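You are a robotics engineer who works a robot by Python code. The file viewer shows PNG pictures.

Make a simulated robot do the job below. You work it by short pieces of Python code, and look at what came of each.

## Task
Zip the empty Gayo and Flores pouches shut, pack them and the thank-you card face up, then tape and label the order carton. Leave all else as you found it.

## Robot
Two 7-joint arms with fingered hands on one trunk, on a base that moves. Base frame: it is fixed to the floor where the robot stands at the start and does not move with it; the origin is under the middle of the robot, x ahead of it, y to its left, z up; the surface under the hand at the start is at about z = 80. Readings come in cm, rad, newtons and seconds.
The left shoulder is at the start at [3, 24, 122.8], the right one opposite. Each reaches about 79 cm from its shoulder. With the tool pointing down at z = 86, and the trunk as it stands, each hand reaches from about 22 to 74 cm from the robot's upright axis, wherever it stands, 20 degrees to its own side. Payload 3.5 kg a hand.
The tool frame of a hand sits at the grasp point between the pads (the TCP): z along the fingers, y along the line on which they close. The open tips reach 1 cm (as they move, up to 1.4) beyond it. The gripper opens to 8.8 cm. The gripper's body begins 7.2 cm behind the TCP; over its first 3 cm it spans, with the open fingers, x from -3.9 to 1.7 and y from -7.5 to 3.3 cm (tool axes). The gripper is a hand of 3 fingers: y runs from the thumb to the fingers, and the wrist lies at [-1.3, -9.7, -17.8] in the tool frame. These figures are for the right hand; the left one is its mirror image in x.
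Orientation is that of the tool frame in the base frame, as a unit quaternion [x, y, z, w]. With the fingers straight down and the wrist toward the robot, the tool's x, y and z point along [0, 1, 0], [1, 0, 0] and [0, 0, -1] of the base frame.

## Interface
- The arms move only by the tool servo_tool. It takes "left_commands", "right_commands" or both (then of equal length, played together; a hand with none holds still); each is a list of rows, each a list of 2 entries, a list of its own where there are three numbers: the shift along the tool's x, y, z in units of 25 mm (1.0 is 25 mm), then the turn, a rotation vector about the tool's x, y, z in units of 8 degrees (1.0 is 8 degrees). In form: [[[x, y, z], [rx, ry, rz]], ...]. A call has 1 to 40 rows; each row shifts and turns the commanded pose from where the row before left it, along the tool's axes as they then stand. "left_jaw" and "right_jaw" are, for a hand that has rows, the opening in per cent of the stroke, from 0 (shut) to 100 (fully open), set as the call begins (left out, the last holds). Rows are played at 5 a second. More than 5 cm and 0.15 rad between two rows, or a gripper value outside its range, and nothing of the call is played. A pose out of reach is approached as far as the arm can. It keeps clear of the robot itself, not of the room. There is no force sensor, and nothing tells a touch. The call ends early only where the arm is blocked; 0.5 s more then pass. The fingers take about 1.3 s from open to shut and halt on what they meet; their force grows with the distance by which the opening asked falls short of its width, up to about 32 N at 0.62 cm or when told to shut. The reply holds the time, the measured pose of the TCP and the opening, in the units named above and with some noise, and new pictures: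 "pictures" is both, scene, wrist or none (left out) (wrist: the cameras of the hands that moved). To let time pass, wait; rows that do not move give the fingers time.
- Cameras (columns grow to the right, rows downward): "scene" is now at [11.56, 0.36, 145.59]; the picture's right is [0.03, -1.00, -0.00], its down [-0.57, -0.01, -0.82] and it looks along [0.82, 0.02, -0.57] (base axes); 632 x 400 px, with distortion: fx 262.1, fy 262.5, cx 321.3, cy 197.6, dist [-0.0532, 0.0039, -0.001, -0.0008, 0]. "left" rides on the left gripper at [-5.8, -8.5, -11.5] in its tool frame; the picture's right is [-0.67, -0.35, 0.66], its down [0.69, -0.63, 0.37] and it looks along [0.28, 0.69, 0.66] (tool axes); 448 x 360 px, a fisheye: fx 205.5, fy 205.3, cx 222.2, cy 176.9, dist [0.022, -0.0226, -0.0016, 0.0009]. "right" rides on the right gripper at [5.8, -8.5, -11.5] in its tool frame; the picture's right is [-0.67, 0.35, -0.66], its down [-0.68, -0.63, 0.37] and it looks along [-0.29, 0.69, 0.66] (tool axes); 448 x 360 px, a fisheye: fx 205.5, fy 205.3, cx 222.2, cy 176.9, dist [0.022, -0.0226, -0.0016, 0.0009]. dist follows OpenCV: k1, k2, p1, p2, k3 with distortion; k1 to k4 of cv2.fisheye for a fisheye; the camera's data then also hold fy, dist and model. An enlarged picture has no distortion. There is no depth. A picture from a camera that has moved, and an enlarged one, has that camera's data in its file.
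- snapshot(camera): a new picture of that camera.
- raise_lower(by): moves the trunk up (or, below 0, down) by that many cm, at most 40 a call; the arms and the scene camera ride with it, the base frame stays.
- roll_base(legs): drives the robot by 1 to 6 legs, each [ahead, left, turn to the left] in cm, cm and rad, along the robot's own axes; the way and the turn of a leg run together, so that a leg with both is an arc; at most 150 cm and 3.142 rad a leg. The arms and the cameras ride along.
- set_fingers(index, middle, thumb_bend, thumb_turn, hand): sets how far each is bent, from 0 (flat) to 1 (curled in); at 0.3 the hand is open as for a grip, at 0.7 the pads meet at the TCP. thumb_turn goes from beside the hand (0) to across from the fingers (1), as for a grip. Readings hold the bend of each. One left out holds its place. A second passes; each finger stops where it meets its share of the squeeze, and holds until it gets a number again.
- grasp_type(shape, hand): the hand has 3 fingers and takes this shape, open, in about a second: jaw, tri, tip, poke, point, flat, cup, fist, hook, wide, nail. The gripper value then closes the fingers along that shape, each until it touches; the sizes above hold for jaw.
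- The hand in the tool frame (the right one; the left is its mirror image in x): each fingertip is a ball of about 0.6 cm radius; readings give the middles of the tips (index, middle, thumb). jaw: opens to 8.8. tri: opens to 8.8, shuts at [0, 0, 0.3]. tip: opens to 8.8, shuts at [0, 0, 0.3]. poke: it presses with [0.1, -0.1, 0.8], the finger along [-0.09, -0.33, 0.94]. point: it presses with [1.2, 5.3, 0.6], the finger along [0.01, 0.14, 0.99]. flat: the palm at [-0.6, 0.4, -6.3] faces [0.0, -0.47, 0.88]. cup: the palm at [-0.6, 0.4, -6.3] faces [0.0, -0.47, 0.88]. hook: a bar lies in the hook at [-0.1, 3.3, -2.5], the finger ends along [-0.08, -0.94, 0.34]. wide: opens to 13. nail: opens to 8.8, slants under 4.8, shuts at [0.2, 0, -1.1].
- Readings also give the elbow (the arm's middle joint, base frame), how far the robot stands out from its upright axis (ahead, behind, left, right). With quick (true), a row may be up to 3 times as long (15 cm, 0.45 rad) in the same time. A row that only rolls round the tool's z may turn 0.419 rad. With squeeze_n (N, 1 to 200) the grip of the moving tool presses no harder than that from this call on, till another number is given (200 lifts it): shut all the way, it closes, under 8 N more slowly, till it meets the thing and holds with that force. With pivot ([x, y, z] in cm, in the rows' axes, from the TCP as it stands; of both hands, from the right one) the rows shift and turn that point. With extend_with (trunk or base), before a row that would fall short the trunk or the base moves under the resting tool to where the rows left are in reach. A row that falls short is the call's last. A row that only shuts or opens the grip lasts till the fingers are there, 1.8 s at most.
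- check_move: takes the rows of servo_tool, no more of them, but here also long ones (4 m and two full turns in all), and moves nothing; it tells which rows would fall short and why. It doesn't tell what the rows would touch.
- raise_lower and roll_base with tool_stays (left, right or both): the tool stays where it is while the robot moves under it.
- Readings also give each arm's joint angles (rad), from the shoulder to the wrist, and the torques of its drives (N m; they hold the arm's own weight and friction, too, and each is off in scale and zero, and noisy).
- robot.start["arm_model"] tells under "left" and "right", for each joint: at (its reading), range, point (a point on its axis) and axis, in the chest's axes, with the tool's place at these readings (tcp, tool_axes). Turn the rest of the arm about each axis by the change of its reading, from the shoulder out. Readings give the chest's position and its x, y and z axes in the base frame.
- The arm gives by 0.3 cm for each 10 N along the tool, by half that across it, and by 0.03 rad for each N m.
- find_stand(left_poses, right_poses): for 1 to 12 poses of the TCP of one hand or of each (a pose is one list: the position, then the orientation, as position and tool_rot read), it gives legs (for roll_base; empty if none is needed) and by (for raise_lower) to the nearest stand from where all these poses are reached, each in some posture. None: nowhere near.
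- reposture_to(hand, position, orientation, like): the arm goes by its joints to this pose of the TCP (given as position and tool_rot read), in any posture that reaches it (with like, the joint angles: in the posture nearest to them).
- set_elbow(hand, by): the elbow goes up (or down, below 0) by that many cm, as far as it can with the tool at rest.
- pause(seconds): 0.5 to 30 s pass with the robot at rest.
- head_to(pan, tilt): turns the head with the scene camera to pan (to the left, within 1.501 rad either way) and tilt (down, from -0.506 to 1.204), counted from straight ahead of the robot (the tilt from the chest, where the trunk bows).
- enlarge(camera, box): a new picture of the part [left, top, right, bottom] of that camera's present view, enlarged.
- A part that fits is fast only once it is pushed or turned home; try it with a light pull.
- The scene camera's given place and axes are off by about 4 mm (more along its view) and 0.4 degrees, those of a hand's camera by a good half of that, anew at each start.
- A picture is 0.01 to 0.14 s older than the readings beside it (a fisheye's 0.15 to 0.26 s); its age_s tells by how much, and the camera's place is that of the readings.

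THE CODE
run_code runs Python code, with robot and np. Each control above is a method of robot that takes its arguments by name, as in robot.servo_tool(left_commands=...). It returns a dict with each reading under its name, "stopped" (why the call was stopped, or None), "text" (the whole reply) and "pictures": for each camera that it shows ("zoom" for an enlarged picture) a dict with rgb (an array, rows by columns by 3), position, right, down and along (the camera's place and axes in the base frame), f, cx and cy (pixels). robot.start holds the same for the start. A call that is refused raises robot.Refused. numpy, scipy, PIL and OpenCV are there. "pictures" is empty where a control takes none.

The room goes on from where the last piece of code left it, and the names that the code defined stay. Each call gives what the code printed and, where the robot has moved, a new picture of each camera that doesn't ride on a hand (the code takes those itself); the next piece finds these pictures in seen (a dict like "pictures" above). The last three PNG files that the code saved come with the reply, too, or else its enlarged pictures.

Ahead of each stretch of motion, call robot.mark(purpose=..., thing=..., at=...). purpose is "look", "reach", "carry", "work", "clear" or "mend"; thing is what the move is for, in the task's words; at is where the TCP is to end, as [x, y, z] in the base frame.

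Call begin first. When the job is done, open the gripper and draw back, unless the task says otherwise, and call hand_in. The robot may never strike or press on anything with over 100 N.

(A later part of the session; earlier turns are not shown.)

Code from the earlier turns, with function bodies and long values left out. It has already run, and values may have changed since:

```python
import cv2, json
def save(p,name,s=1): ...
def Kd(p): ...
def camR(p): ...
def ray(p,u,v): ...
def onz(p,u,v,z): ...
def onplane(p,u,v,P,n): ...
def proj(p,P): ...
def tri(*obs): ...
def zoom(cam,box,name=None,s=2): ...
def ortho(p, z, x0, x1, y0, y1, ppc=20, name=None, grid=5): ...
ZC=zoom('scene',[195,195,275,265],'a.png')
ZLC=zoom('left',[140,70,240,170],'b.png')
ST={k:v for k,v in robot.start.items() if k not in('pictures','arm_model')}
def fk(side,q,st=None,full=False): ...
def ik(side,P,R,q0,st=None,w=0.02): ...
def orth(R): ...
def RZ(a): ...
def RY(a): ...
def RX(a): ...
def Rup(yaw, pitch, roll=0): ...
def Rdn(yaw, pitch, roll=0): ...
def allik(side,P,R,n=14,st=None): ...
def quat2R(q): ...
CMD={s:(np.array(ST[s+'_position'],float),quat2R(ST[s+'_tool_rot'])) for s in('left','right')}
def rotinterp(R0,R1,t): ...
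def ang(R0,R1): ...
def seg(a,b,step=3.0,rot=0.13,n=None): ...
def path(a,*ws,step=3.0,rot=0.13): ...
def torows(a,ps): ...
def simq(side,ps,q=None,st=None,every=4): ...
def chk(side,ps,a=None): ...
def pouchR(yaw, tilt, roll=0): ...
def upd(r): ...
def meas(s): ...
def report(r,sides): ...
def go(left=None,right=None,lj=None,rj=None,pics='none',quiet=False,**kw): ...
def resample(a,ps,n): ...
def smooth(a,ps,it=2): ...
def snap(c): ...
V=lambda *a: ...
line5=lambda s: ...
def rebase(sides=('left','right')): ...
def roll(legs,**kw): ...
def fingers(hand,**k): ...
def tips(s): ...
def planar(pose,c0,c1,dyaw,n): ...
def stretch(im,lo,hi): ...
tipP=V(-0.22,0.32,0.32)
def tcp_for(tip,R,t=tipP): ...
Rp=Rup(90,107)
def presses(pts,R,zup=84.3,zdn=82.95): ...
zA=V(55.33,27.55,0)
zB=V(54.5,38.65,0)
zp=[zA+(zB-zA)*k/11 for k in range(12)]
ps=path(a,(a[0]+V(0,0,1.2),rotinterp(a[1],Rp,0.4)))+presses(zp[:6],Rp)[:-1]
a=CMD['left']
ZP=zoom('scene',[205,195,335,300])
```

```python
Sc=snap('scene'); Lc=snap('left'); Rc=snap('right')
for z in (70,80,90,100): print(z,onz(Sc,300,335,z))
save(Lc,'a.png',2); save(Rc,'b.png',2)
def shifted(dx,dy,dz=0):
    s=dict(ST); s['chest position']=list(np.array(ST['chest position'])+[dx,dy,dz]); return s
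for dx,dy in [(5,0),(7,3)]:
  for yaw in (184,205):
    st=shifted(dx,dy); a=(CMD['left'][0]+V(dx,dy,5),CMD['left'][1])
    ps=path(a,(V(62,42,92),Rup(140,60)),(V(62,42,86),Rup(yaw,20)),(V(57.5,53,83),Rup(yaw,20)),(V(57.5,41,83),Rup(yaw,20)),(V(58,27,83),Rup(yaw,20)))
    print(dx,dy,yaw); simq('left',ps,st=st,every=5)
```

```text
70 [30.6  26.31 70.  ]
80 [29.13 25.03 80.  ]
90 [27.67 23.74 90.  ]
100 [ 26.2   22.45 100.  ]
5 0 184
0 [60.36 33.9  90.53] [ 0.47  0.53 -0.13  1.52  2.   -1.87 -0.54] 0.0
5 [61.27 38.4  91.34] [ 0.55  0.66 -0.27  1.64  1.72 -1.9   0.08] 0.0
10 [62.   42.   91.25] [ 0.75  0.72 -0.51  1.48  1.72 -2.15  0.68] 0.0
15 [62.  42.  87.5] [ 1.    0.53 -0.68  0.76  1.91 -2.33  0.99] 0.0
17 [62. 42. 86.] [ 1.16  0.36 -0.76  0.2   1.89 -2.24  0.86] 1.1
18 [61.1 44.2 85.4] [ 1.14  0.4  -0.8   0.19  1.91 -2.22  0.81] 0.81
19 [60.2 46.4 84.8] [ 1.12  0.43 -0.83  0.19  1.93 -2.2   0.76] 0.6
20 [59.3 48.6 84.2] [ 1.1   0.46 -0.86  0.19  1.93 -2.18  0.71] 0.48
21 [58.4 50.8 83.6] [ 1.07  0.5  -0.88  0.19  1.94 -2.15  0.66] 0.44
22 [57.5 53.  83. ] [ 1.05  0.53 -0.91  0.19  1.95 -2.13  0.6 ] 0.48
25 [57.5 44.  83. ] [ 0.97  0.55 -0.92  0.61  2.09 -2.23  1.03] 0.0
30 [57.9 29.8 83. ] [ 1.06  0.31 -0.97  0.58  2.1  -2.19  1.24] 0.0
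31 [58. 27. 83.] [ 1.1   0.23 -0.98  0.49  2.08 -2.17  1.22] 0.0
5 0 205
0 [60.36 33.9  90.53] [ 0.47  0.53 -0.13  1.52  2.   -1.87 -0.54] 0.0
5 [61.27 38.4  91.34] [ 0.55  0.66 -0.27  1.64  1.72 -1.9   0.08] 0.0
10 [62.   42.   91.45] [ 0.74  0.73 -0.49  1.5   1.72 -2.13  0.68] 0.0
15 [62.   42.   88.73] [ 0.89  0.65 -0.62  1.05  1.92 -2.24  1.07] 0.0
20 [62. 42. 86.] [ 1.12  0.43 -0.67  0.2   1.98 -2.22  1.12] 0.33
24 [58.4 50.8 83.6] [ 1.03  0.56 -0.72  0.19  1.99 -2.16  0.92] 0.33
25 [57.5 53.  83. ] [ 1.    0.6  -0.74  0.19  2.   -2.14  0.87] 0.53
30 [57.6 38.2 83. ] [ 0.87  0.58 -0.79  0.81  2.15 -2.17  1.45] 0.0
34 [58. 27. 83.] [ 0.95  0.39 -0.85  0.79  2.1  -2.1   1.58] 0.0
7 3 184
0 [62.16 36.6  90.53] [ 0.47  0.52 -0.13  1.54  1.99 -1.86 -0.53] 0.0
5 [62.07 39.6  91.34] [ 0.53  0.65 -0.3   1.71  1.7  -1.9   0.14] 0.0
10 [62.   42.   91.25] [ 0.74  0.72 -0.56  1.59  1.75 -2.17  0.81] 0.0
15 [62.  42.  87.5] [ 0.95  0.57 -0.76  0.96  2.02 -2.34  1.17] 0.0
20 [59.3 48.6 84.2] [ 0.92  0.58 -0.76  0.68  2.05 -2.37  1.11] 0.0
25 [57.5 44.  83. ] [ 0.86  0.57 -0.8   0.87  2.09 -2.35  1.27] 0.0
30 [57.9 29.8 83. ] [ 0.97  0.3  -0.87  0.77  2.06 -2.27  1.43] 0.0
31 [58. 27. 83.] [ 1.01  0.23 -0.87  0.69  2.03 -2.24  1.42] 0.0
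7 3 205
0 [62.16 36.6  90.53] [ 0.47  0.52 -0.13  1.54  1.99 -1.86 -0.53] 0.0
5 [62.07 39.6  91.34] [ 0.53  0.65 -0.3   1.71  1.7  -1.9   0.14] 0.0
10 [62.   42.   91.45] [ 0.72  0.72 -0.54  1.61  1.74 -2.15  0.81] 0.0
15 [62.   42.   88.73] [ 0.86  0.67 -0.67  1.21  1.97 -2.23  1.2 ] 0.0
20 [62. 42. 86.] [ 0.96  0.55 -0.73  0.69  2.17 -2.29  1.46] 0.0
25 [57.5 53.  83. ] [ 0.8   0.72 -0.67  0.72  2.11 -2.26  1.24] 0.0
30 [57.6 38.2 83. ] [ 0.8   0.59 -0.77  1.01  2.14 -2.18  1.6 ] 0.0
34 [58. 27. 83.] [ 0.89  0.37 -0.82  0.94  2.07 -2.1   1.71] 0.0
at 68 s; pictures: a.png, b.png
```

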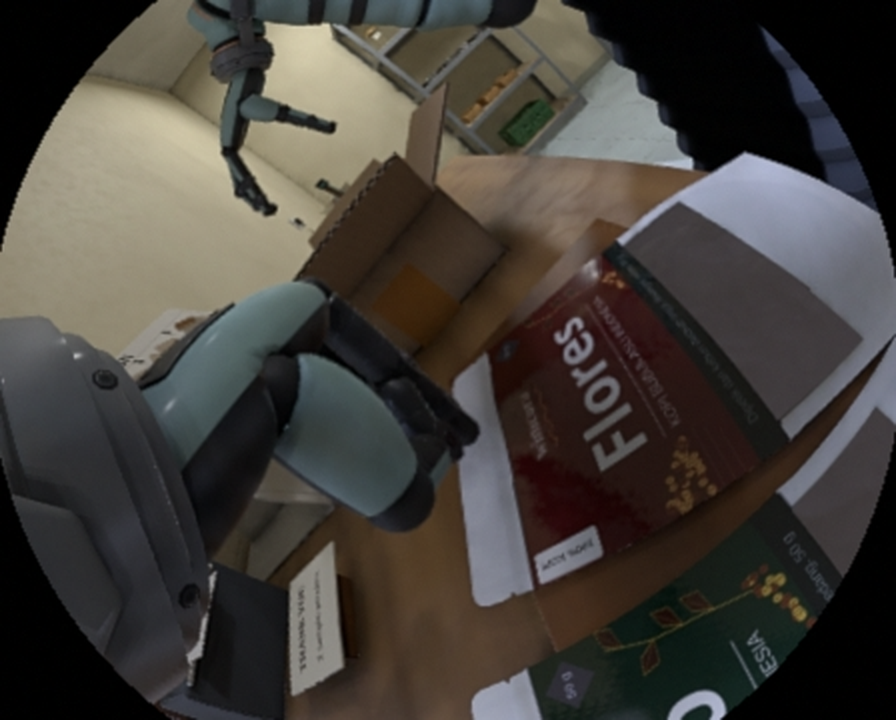

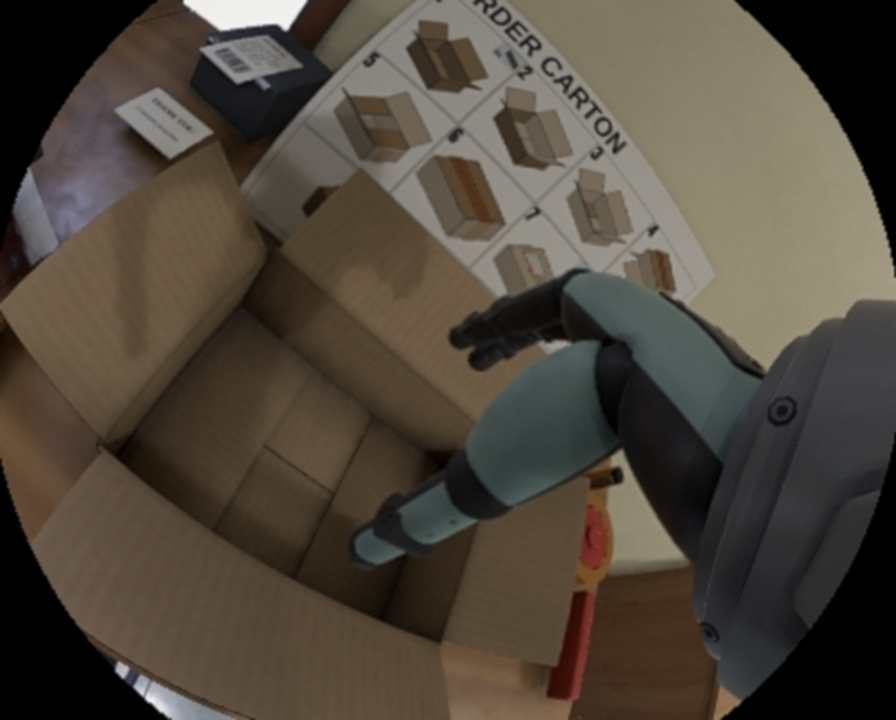

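```python
robot.mark(purpose='reach',thing='Flores pouch zip',at=[61,38,85.5])
r=robot.roll_base(legs=[[7,3,0]]); upd(r); print(r['stopped'],ST['robot x, y, heading']); rebase()
r=robot.grasp_type(shape='jaw',hand='left') if False else None
a=CMD['left']; print(a[0])
Rf=Rup(184,20)
ps=smooth(a,path(a,(V(61.5,37,89.5),Rup(115,82)),(V(61,38,89.5),Rup(150,50)),(V(61,38,86),Rf),rot=0.14),2)
chk('left',ps);
```

```text
None [17.07, 17.92, 0.002]
[62.23 36.15 85.24]
every row is in reach
left fingertips at the last pose, as now bent (base frame): [[60.7, 37.6, 86.1], [64.5, 38.9, 87.9], [64.0, 37.5, 87.6]]
at 69 s; pictures: scene
```

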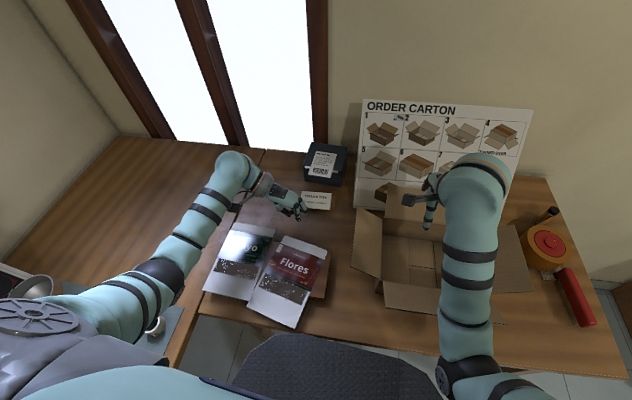

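```python
r=robot.grasp_type(shape='jaw',hand='left'); upd(r)
r=go(left=ps,lj=20,pics='both')
save(r['pictures']['left'],'a.png',2); L10=r['pictures']['left']
print(proj(L10,[[56.3,27,83],[57.7,38.7,83],[58.9,41.7,83],[58.4,53.6,83]]))
```

```text
t 74.2 stopped: None
  left [61.   37.82 86.08] err [ 0.   -0.18  0.08] rot [0.22 0.36 0.29] w 1.91 q [ 1.02  0.42 -0.81  0.7   2.14 -2.42  1.36]
[[343.27 147.97]
 [242.93 217.98]
 [212.15 229.41]
 [150.08 279.48]]
at 74 s; pictures: scene, a.png
```

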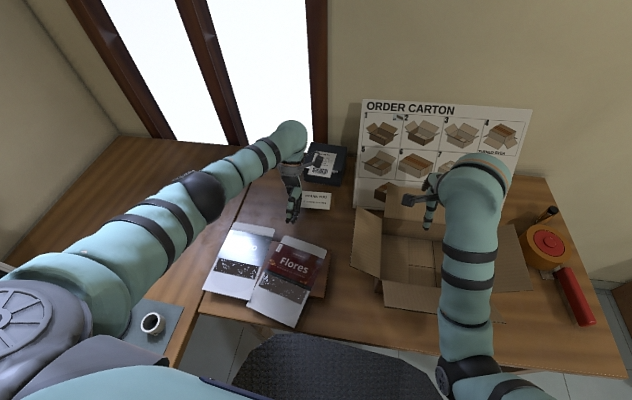

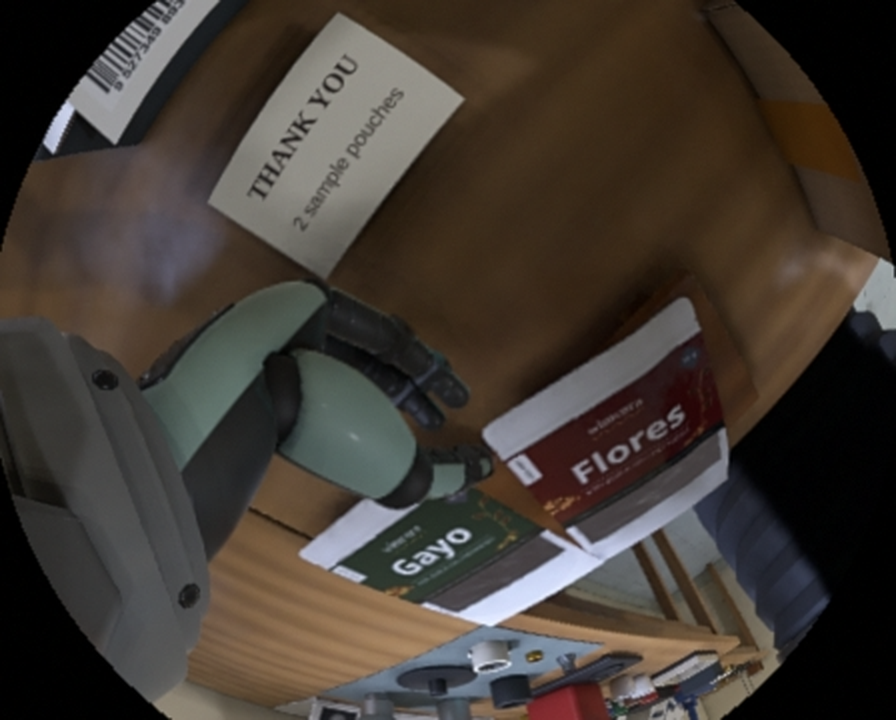

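```python
Za=zoom('left',[290,135,360,205],'a.png')
Zb=zoom('left',[235,170,305,240],'b.png')
Zc=zoom('left',[145,235,215,305],'c.png')
```

```text
at 74 s; pictures: a.png, b.png, c.png
```

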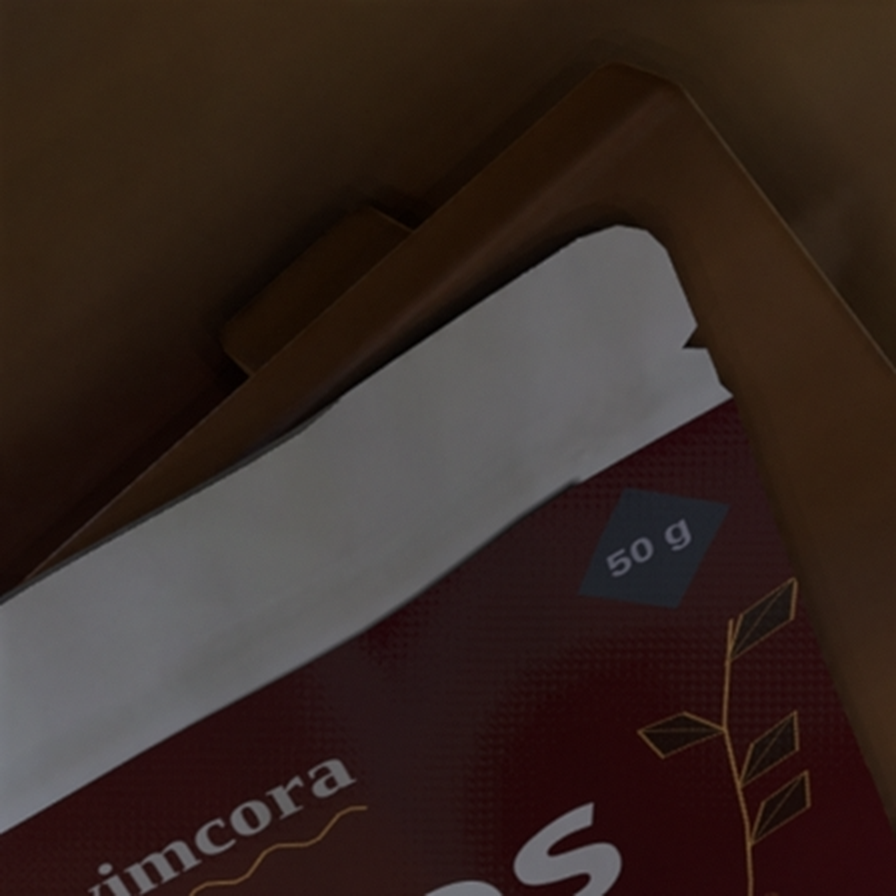

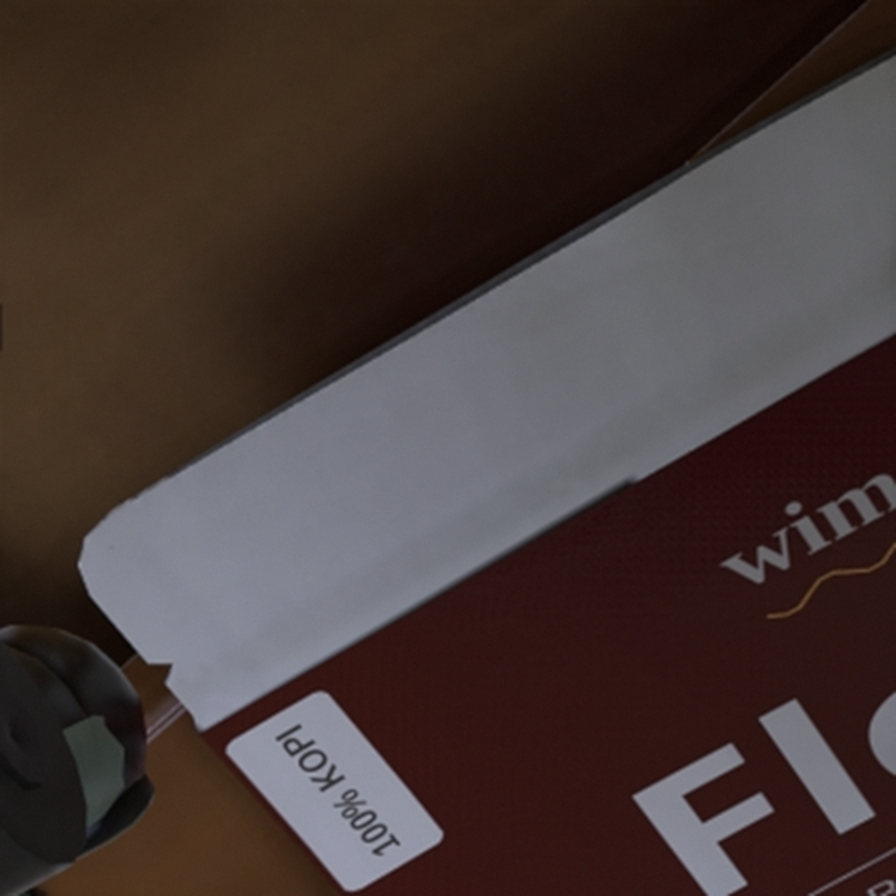

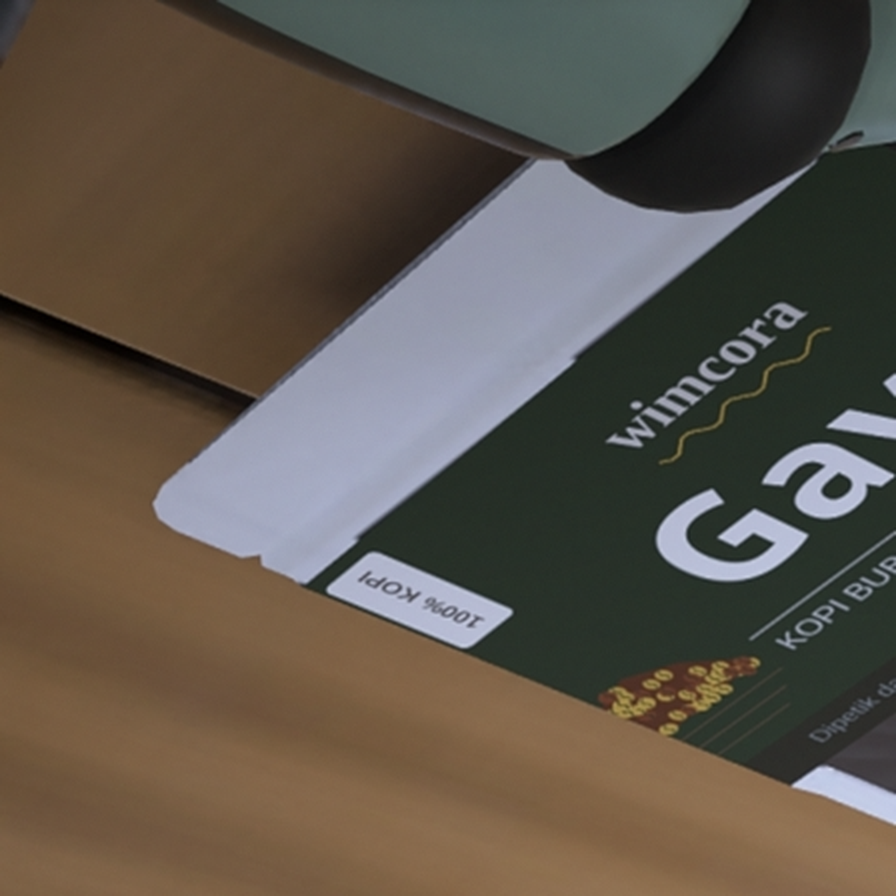

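```python
def strip(ps_,A,B,z,back=3.0,fwd=0.8,ppc=95,gain=2.0):
    A=np.array(A,float);B=np.array(B,float);d=(B-A)/np.linalg.norm(B-A);n=V(d[1],-d[0]) # n: outward (+x for A right,B left)
    Ls=np.linalg.norm(B-A)+1; W=int(Ls*ppc);H=int((back+fwd)*ppc)
    s,t=np.meshgrid(Ls-0.5-np.arange(W)/ppc,fwd-np.arange(H)/ppc)
    P=np.c_[(A[0]+s*d[0]+t*n[0]).ravel(),(A[1]+s*d[1]+t*n[1]).ravel(),np.full(s.size,z)]
    out=np.zeros((H,W,3),np.uint8)
    for p in ps_:
        uv=proj(p,P).reshape(H,W,2).astype(np.float32)
        im=cv2.remap(p['rgb'],uv[...,0],uv[...,1],cv2.INTER_CUBIC); h,w=p['rgb'].shape[:2]
        m=(uv[...,0]>1)&(uv[...,0]<w-2)&(uv[...,1]>1)&(uv[...,1]<h-2); out[m]=im[m]
    out=np.clip(out*float(gain),0,255).astype(np.uint8)
    for k in range(int(Ls)):
        u=int((Ls-0.5-k)*ppc); cv2.putText(out,str(k),(u-4,H-4),0,.45,(255,255,0),1)
    return out
Zd=zoom('left',[265,155,335,225])
print(onz(Za,655,215,83.1),onz(Zb,70,535,83.1),onz(Za,683,348,83.1),onz(Zb,171,664,83.1))
print(onz(Zc,143,510,83.0),onz(Zc,260,556,83.0))
im=strip([Za,Zb,Zd],onz(Za,655,215,83.1)[:2],onz(Zb,70,535,83.1)[:2],83.1); save(im,'a.png')
ZP=zoom('scene',[195,210,340,335]); save(ortho(ZP,83.0,34,62,22,56,ppc=28,grid=2),'b.png')
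```

```text
[56.28 26.92 83.1 ] [58.25 38.52 83.1 ] [54.86 27.29 83.1 ] [56.58 38.84 83.1 ]
[58.77 53.3  83.  ] [57.15 53.21 83.  ]
at 74 s; pictures: a.png, b.png
```

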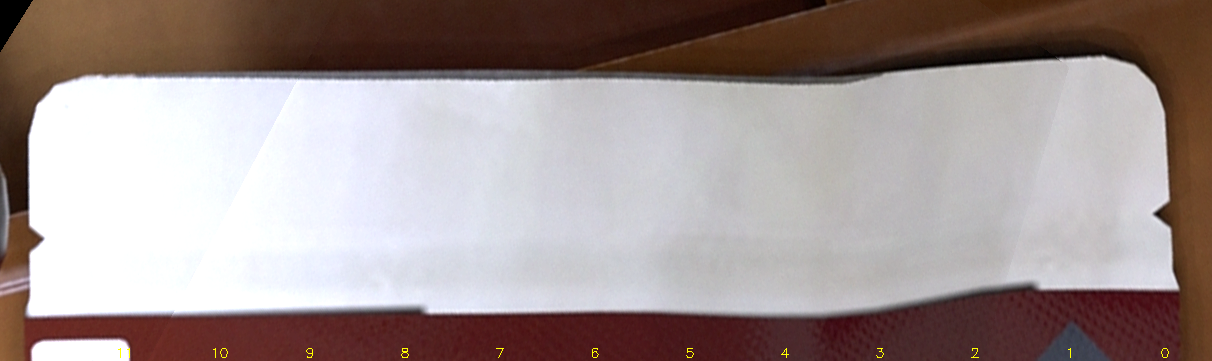

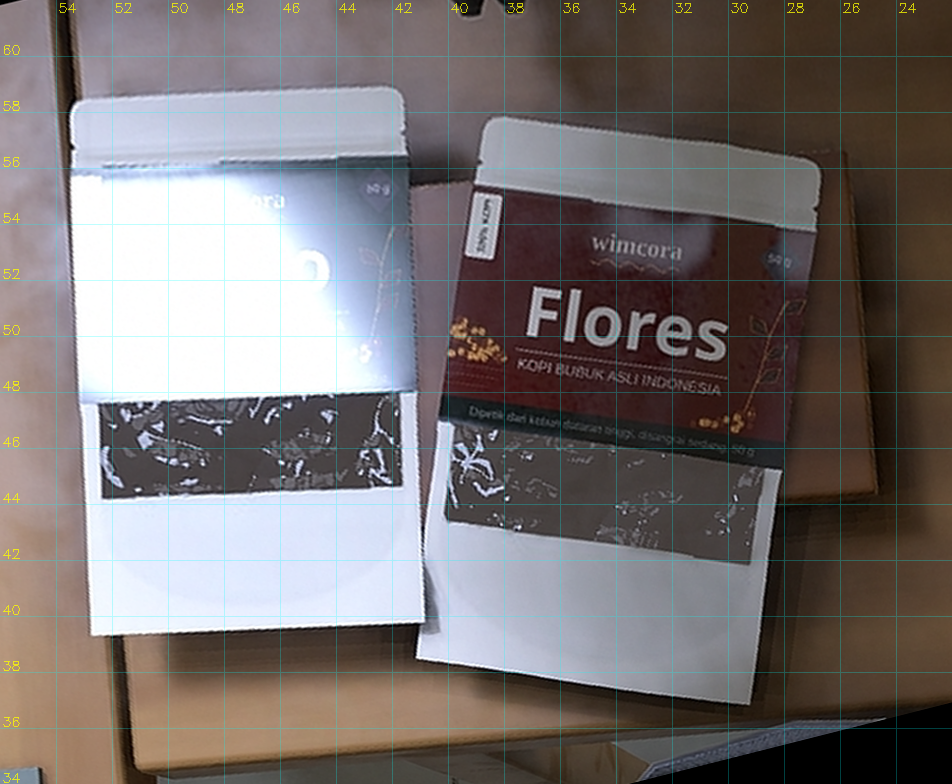

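```python
ZCs=zoom('scene',[290,135,360,218],'a.png')
ZCl=zoom('left',[95,0,240,145],'b.png')
ZLl=zoom('left',[15,0,125,90],'c.png')
```

```text
at 74 s; pictures: a.png, b.png, c.png
```

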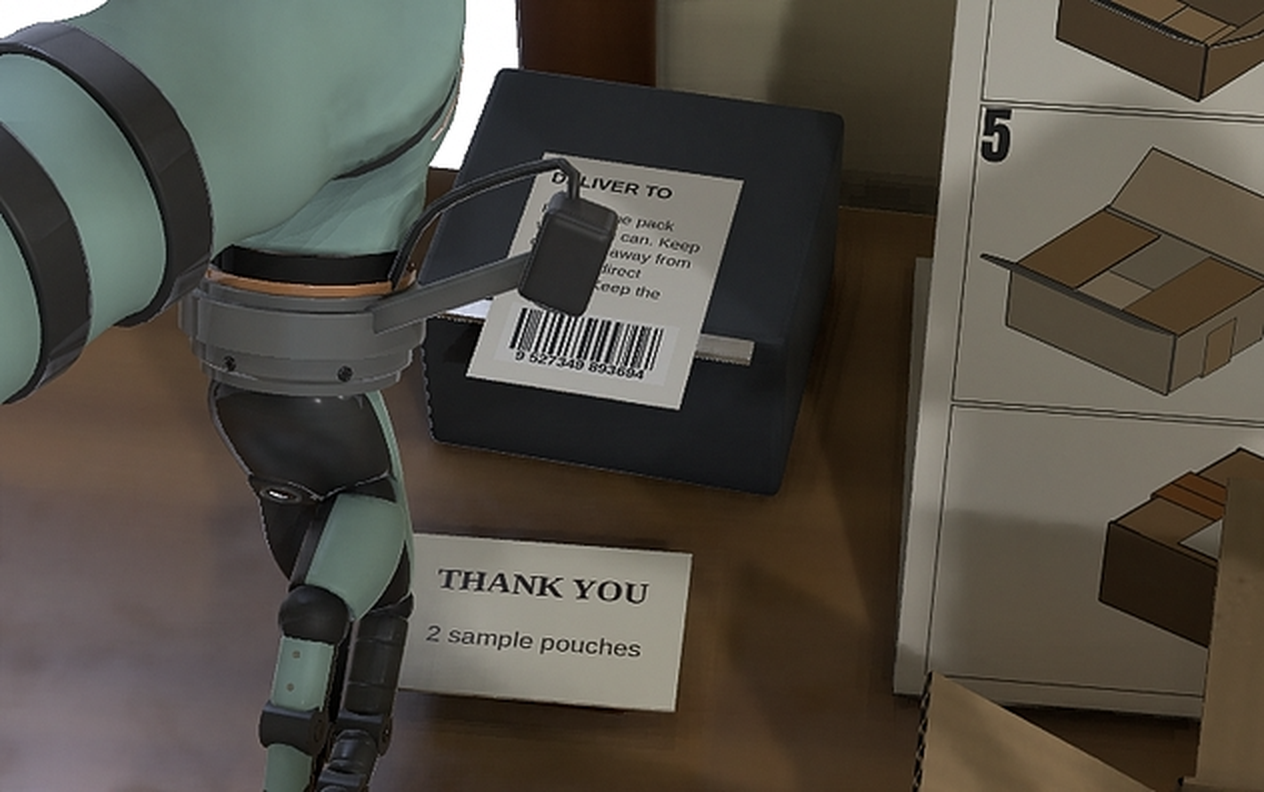

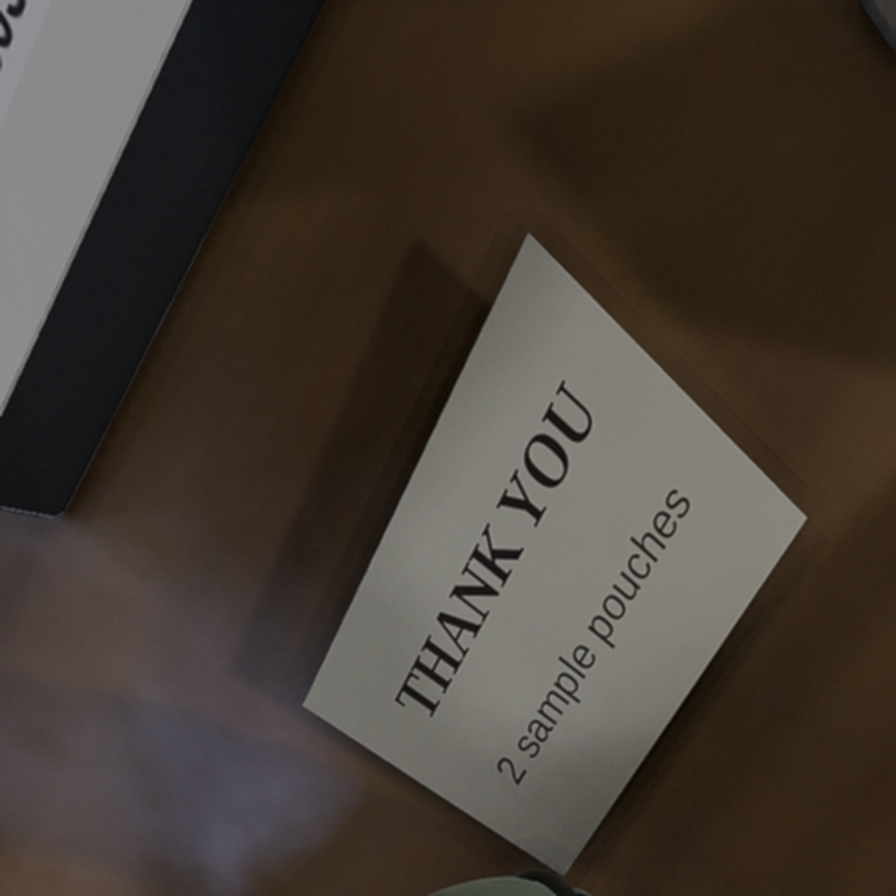

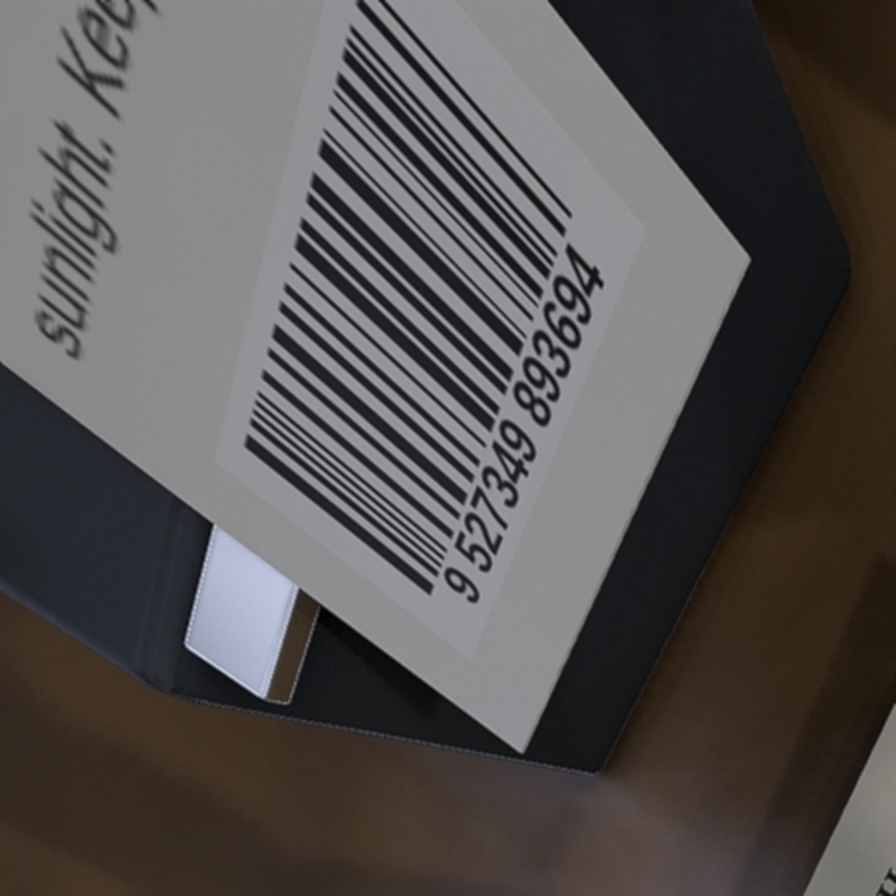

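```python
print('card FR',tri((ZCs,692,554),(ZCl,528,233)),'NR',tri((ZCs,674,711),(ZCl,807,517)))
print('card FL',onz(ZCl,303,705,82.6),'NL',onz(ZCl,568,876,82.6))
print('label NR',tri((ZCs,680,409),(ZLl,750,258)),'NL',tri((ZCs,467,376),(ZLl,522,752)))
print('label FR',tri((ZCs,743,181),(ZC,730,161),(ZLC,370,297)))
print('bar L front',tri((ZLl,265,698),(ZC,399,318),(ZLC,266,567)),'printer NL bottom',tri((ZLl,598,772),(ZCs,433,440)))
gR=V(57.2,41.45,0); gL=V(56.75,53.35,0); gd=(gL-gR)/np.linalg.norm(gL-gR)
Rf=Rup(182.3,20); pinchP=V(0.1,0,0.35)
def zipPose(P,R,z=82.9): return (V(P[0],P[1],z)-R@pinchP,R)
a=CMD['left']
p0=zipPose(gR+gd*1.7,Rf)
ps=smooth(a,path(a,(V(61,43.2,85.5),Rf,2),(p0[0]+V(3.4,0.1,0.1),Rf,1.2)),1)+path((p0[0]+V(3.4,0.1,0.1),Rf),p0,step=1.1)
chk('left',ps)
robot.mark(purpose='reach',thing='Gayo pouch zip',at=list(p0[0]))
r=go(left=ps[:-3],lj=17,pics='wrist')
Zg0=zoom('left',[200,160,290,250],'a.png')
save(r['pictures']['left'],'b.png',2)
```

```text
card FR (array([75.17, 30.09, 81.99]), np.float64(0.1)) NR (array([69.22, 29.27, 81.95]), np.float64(0.09))
card FL [73.72 38.8  82.6 ] NL [67.95 37.97 82.6 ]
label NR (array([76.44, 30.81, 87.15]), np.float64(0.11)) NL (array([75.82, 37.21, 87.78]), np.float64(0.01))
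label FR (array([86.01, 30.83, 87.79]), np.float64(0.23))
bar L front (array([77.75, 38.63, 88.07]), np.float64(0.27)) printer NL bottom (array([79.14, 39.77, 80.5 ]), np.float64(0.02))
every row is in reach
left fingertips at the last pose, as now bent (base frame): [[57.6, 42.4, 81.6], [57.6, 43.8, 81.6], [56.7, 42.9, 84.5]]
t 75.9 stopped: None
  left [60.01 43.04 83.07] err [-0.01 -0.1  -0.02] rot [ 0.1 -0.1  0.1] w 1.43 q [ 0.96  0.46 -0.78  0.65  2.   -2.33  1.15]
at 76 s; pictures: scene, a.png, b.png
```

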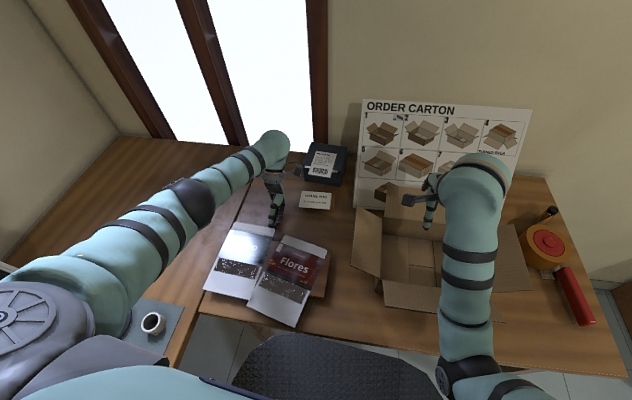

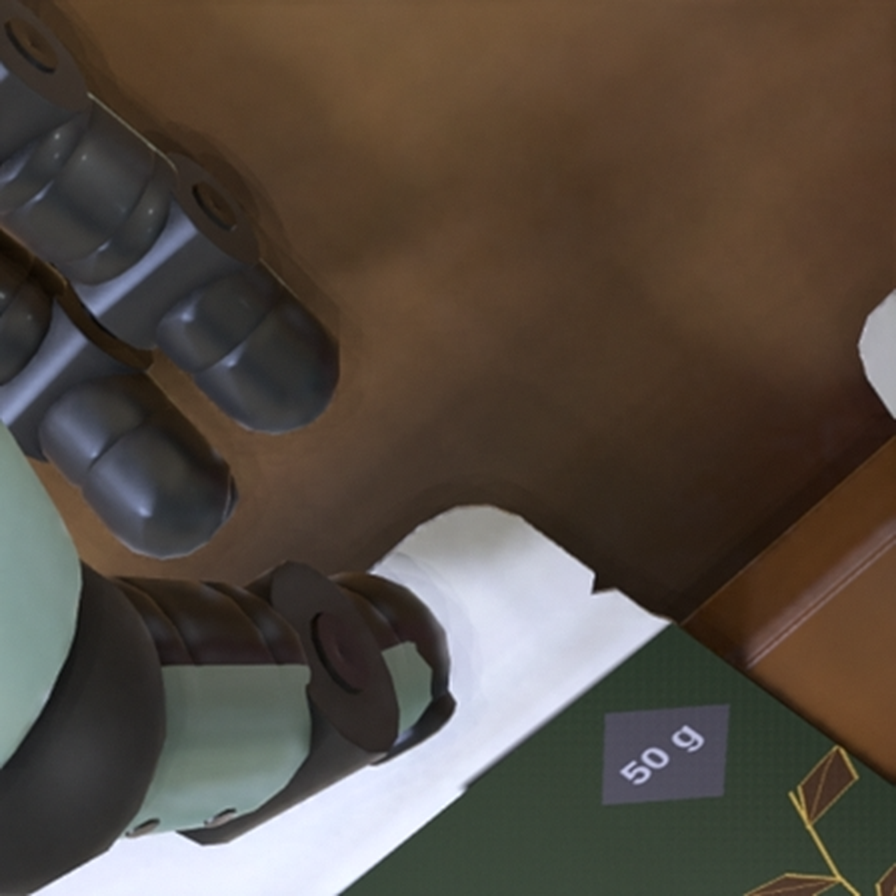

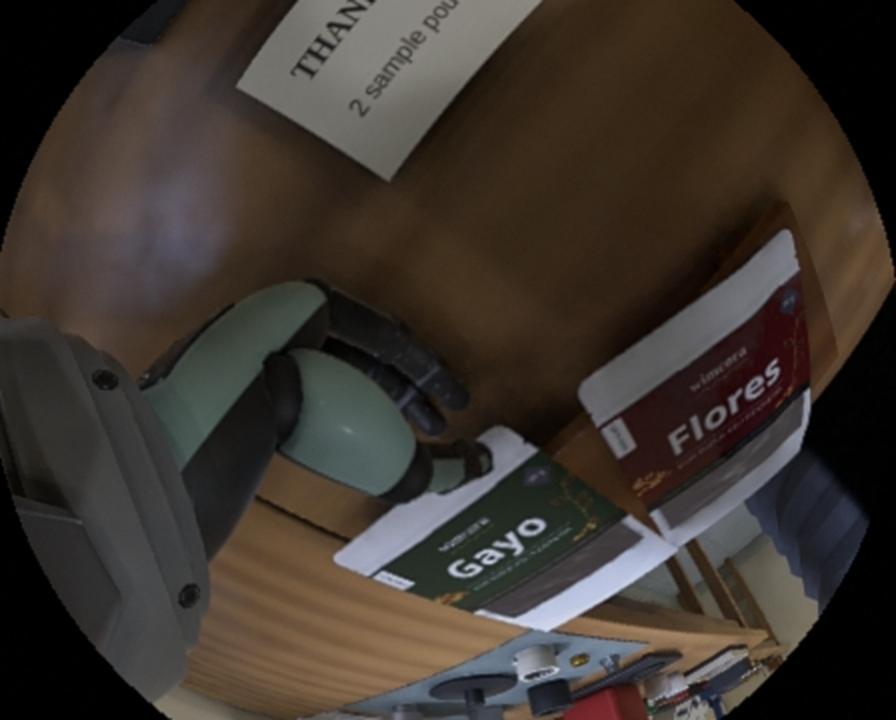

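```python
Zs=zoom('scene',[225,212,290,250])
uv=proj(Zs,[57.25,41.6,83]); print(uv)
print(onz(Zg0,596,592,83.0),onz(Zg0,672,622,83.0))
save(Zs,'c.png')
a=CMD['left']
p0=zipPose(gR+V(0.05,0,0)+gd*1.6,Rf,82.95)
robot.mark(purpose='work',thing='Gayo pouch zip',at=list(zipPose(gR+gd*10.4,Rf)[0]))
r=go(left=path(a,p0,step=1.0))
r=go(left=[p0],lj=0,squeeze_n=8,pics='wrist')
print(ST['left_fingertips'],ST['left_bend'])
Zg1=zoom('left',[200,160,290,250],'a.png')
r=go(left=[p0],lj=12,pics='wrist')
print(ST['left_fingertips'],ST['left_bend'])
save(r['pictures']['left'],'b.png',2)
```

```text
[[945.14 454.26]]
[57.46 42.07 83.  ] [56.69 41.85 83.  ]
t 76.9 stopped: None
  left [57.46 42.76 83.18] err [-0.06 -0.2   0.11] rot [ 0.2  -0.32  0.23] w 1.47 q [ 0.85  0.55 -0.76  0.92  2.08 -2.41  1.34]
t 78.0 stopped: None
  left [57.38 42.79 83.13] err [-0.14 -0.17  0.06] rot [0.1  0.13 0.1 ] w 0.0 q [ 0.85  0.55 -0.76  0.91  2.09 -2.42  1.34]
[[-0.67, 0.42, 0.4], [1.03, 0.22, 0.43], [-0.05, -0.71, 0.36]] [0.7, 0.7, 0.7, 1.0]
t 79.4 stopped: None
  left [57.38 42.8  83.14] err [-0.14 -0.16  0.07] rot [0.1  0.13 0.1 ] w 1.2 q [ 0.85  0.55 -0.76  0.91  2.09 -2.42  1.34]
[[-0.5, 1.12, 0.26], [0.87, 1.08, 0.3], [0.04, -1.24, 0.2]] [0.65, 0.65, 0.64, 1.0]
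at 79 s; pictures: scene, c.png, a.png, b.png
```

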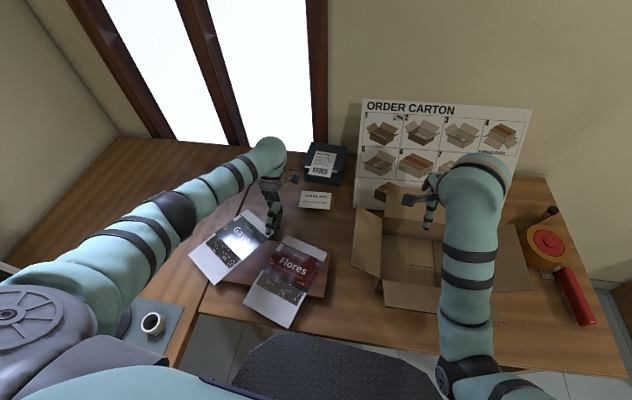

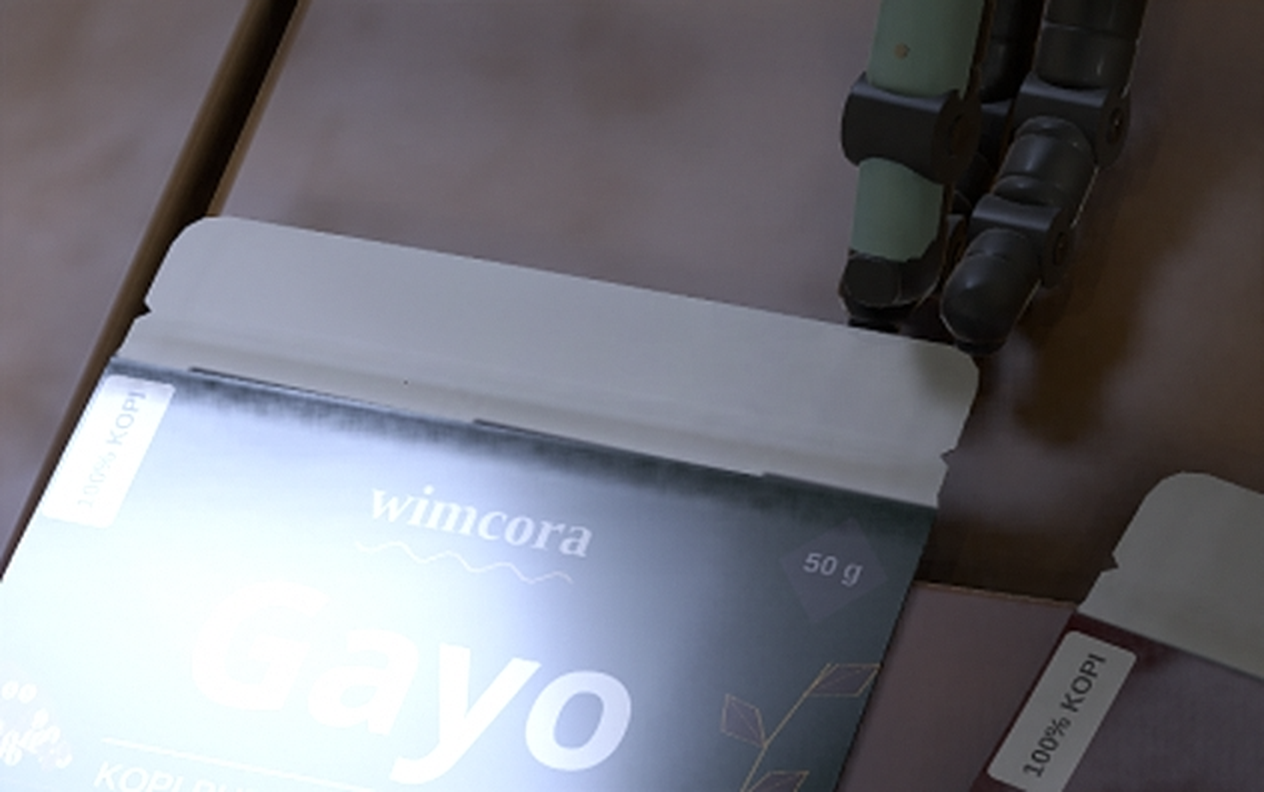

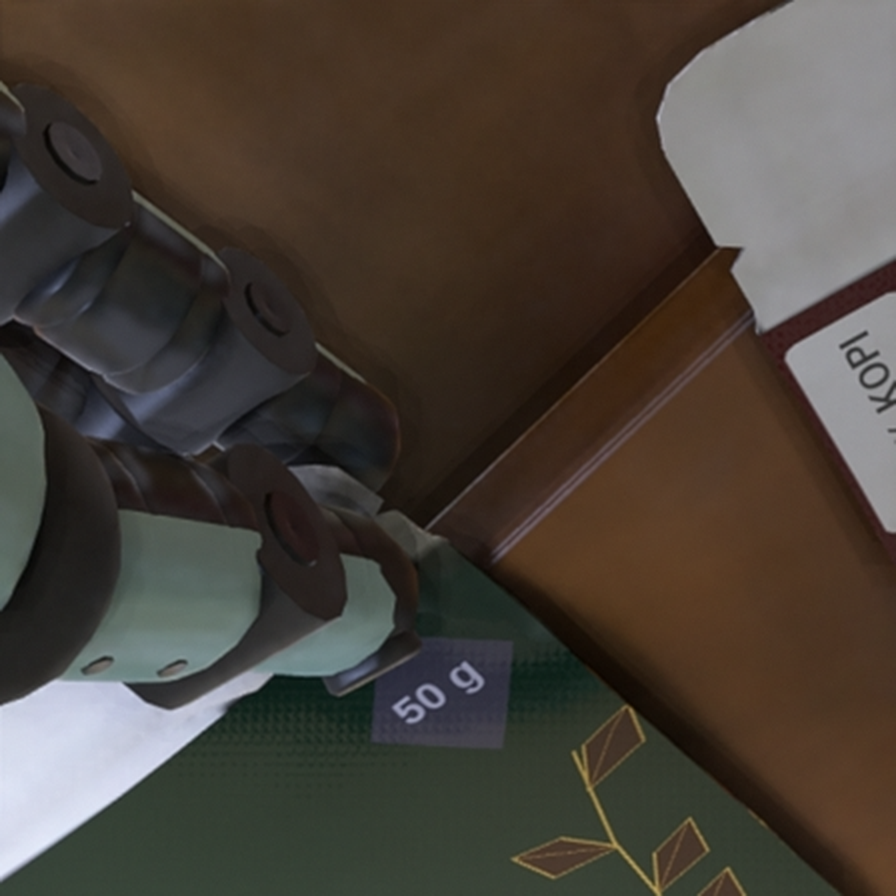

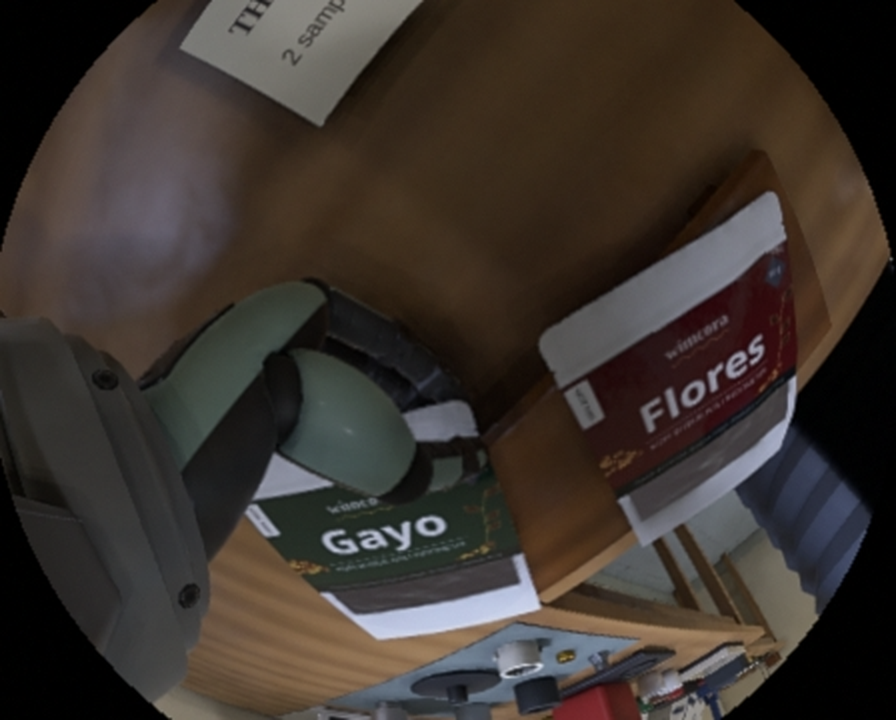

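```python
ZP=zoom('scene',[175,200,340,335]); save(ortho(ZP,83.0,34,66,22,64,ppc=26,grid=2),'a.png')
Zg2=zoom('left',[185,170,260,245],'b.png')
Zs=zoom('scene',[232,203,297,250],'c.png')
```

```text
at 79 s; pictures: a.png, b.png, c.png
```

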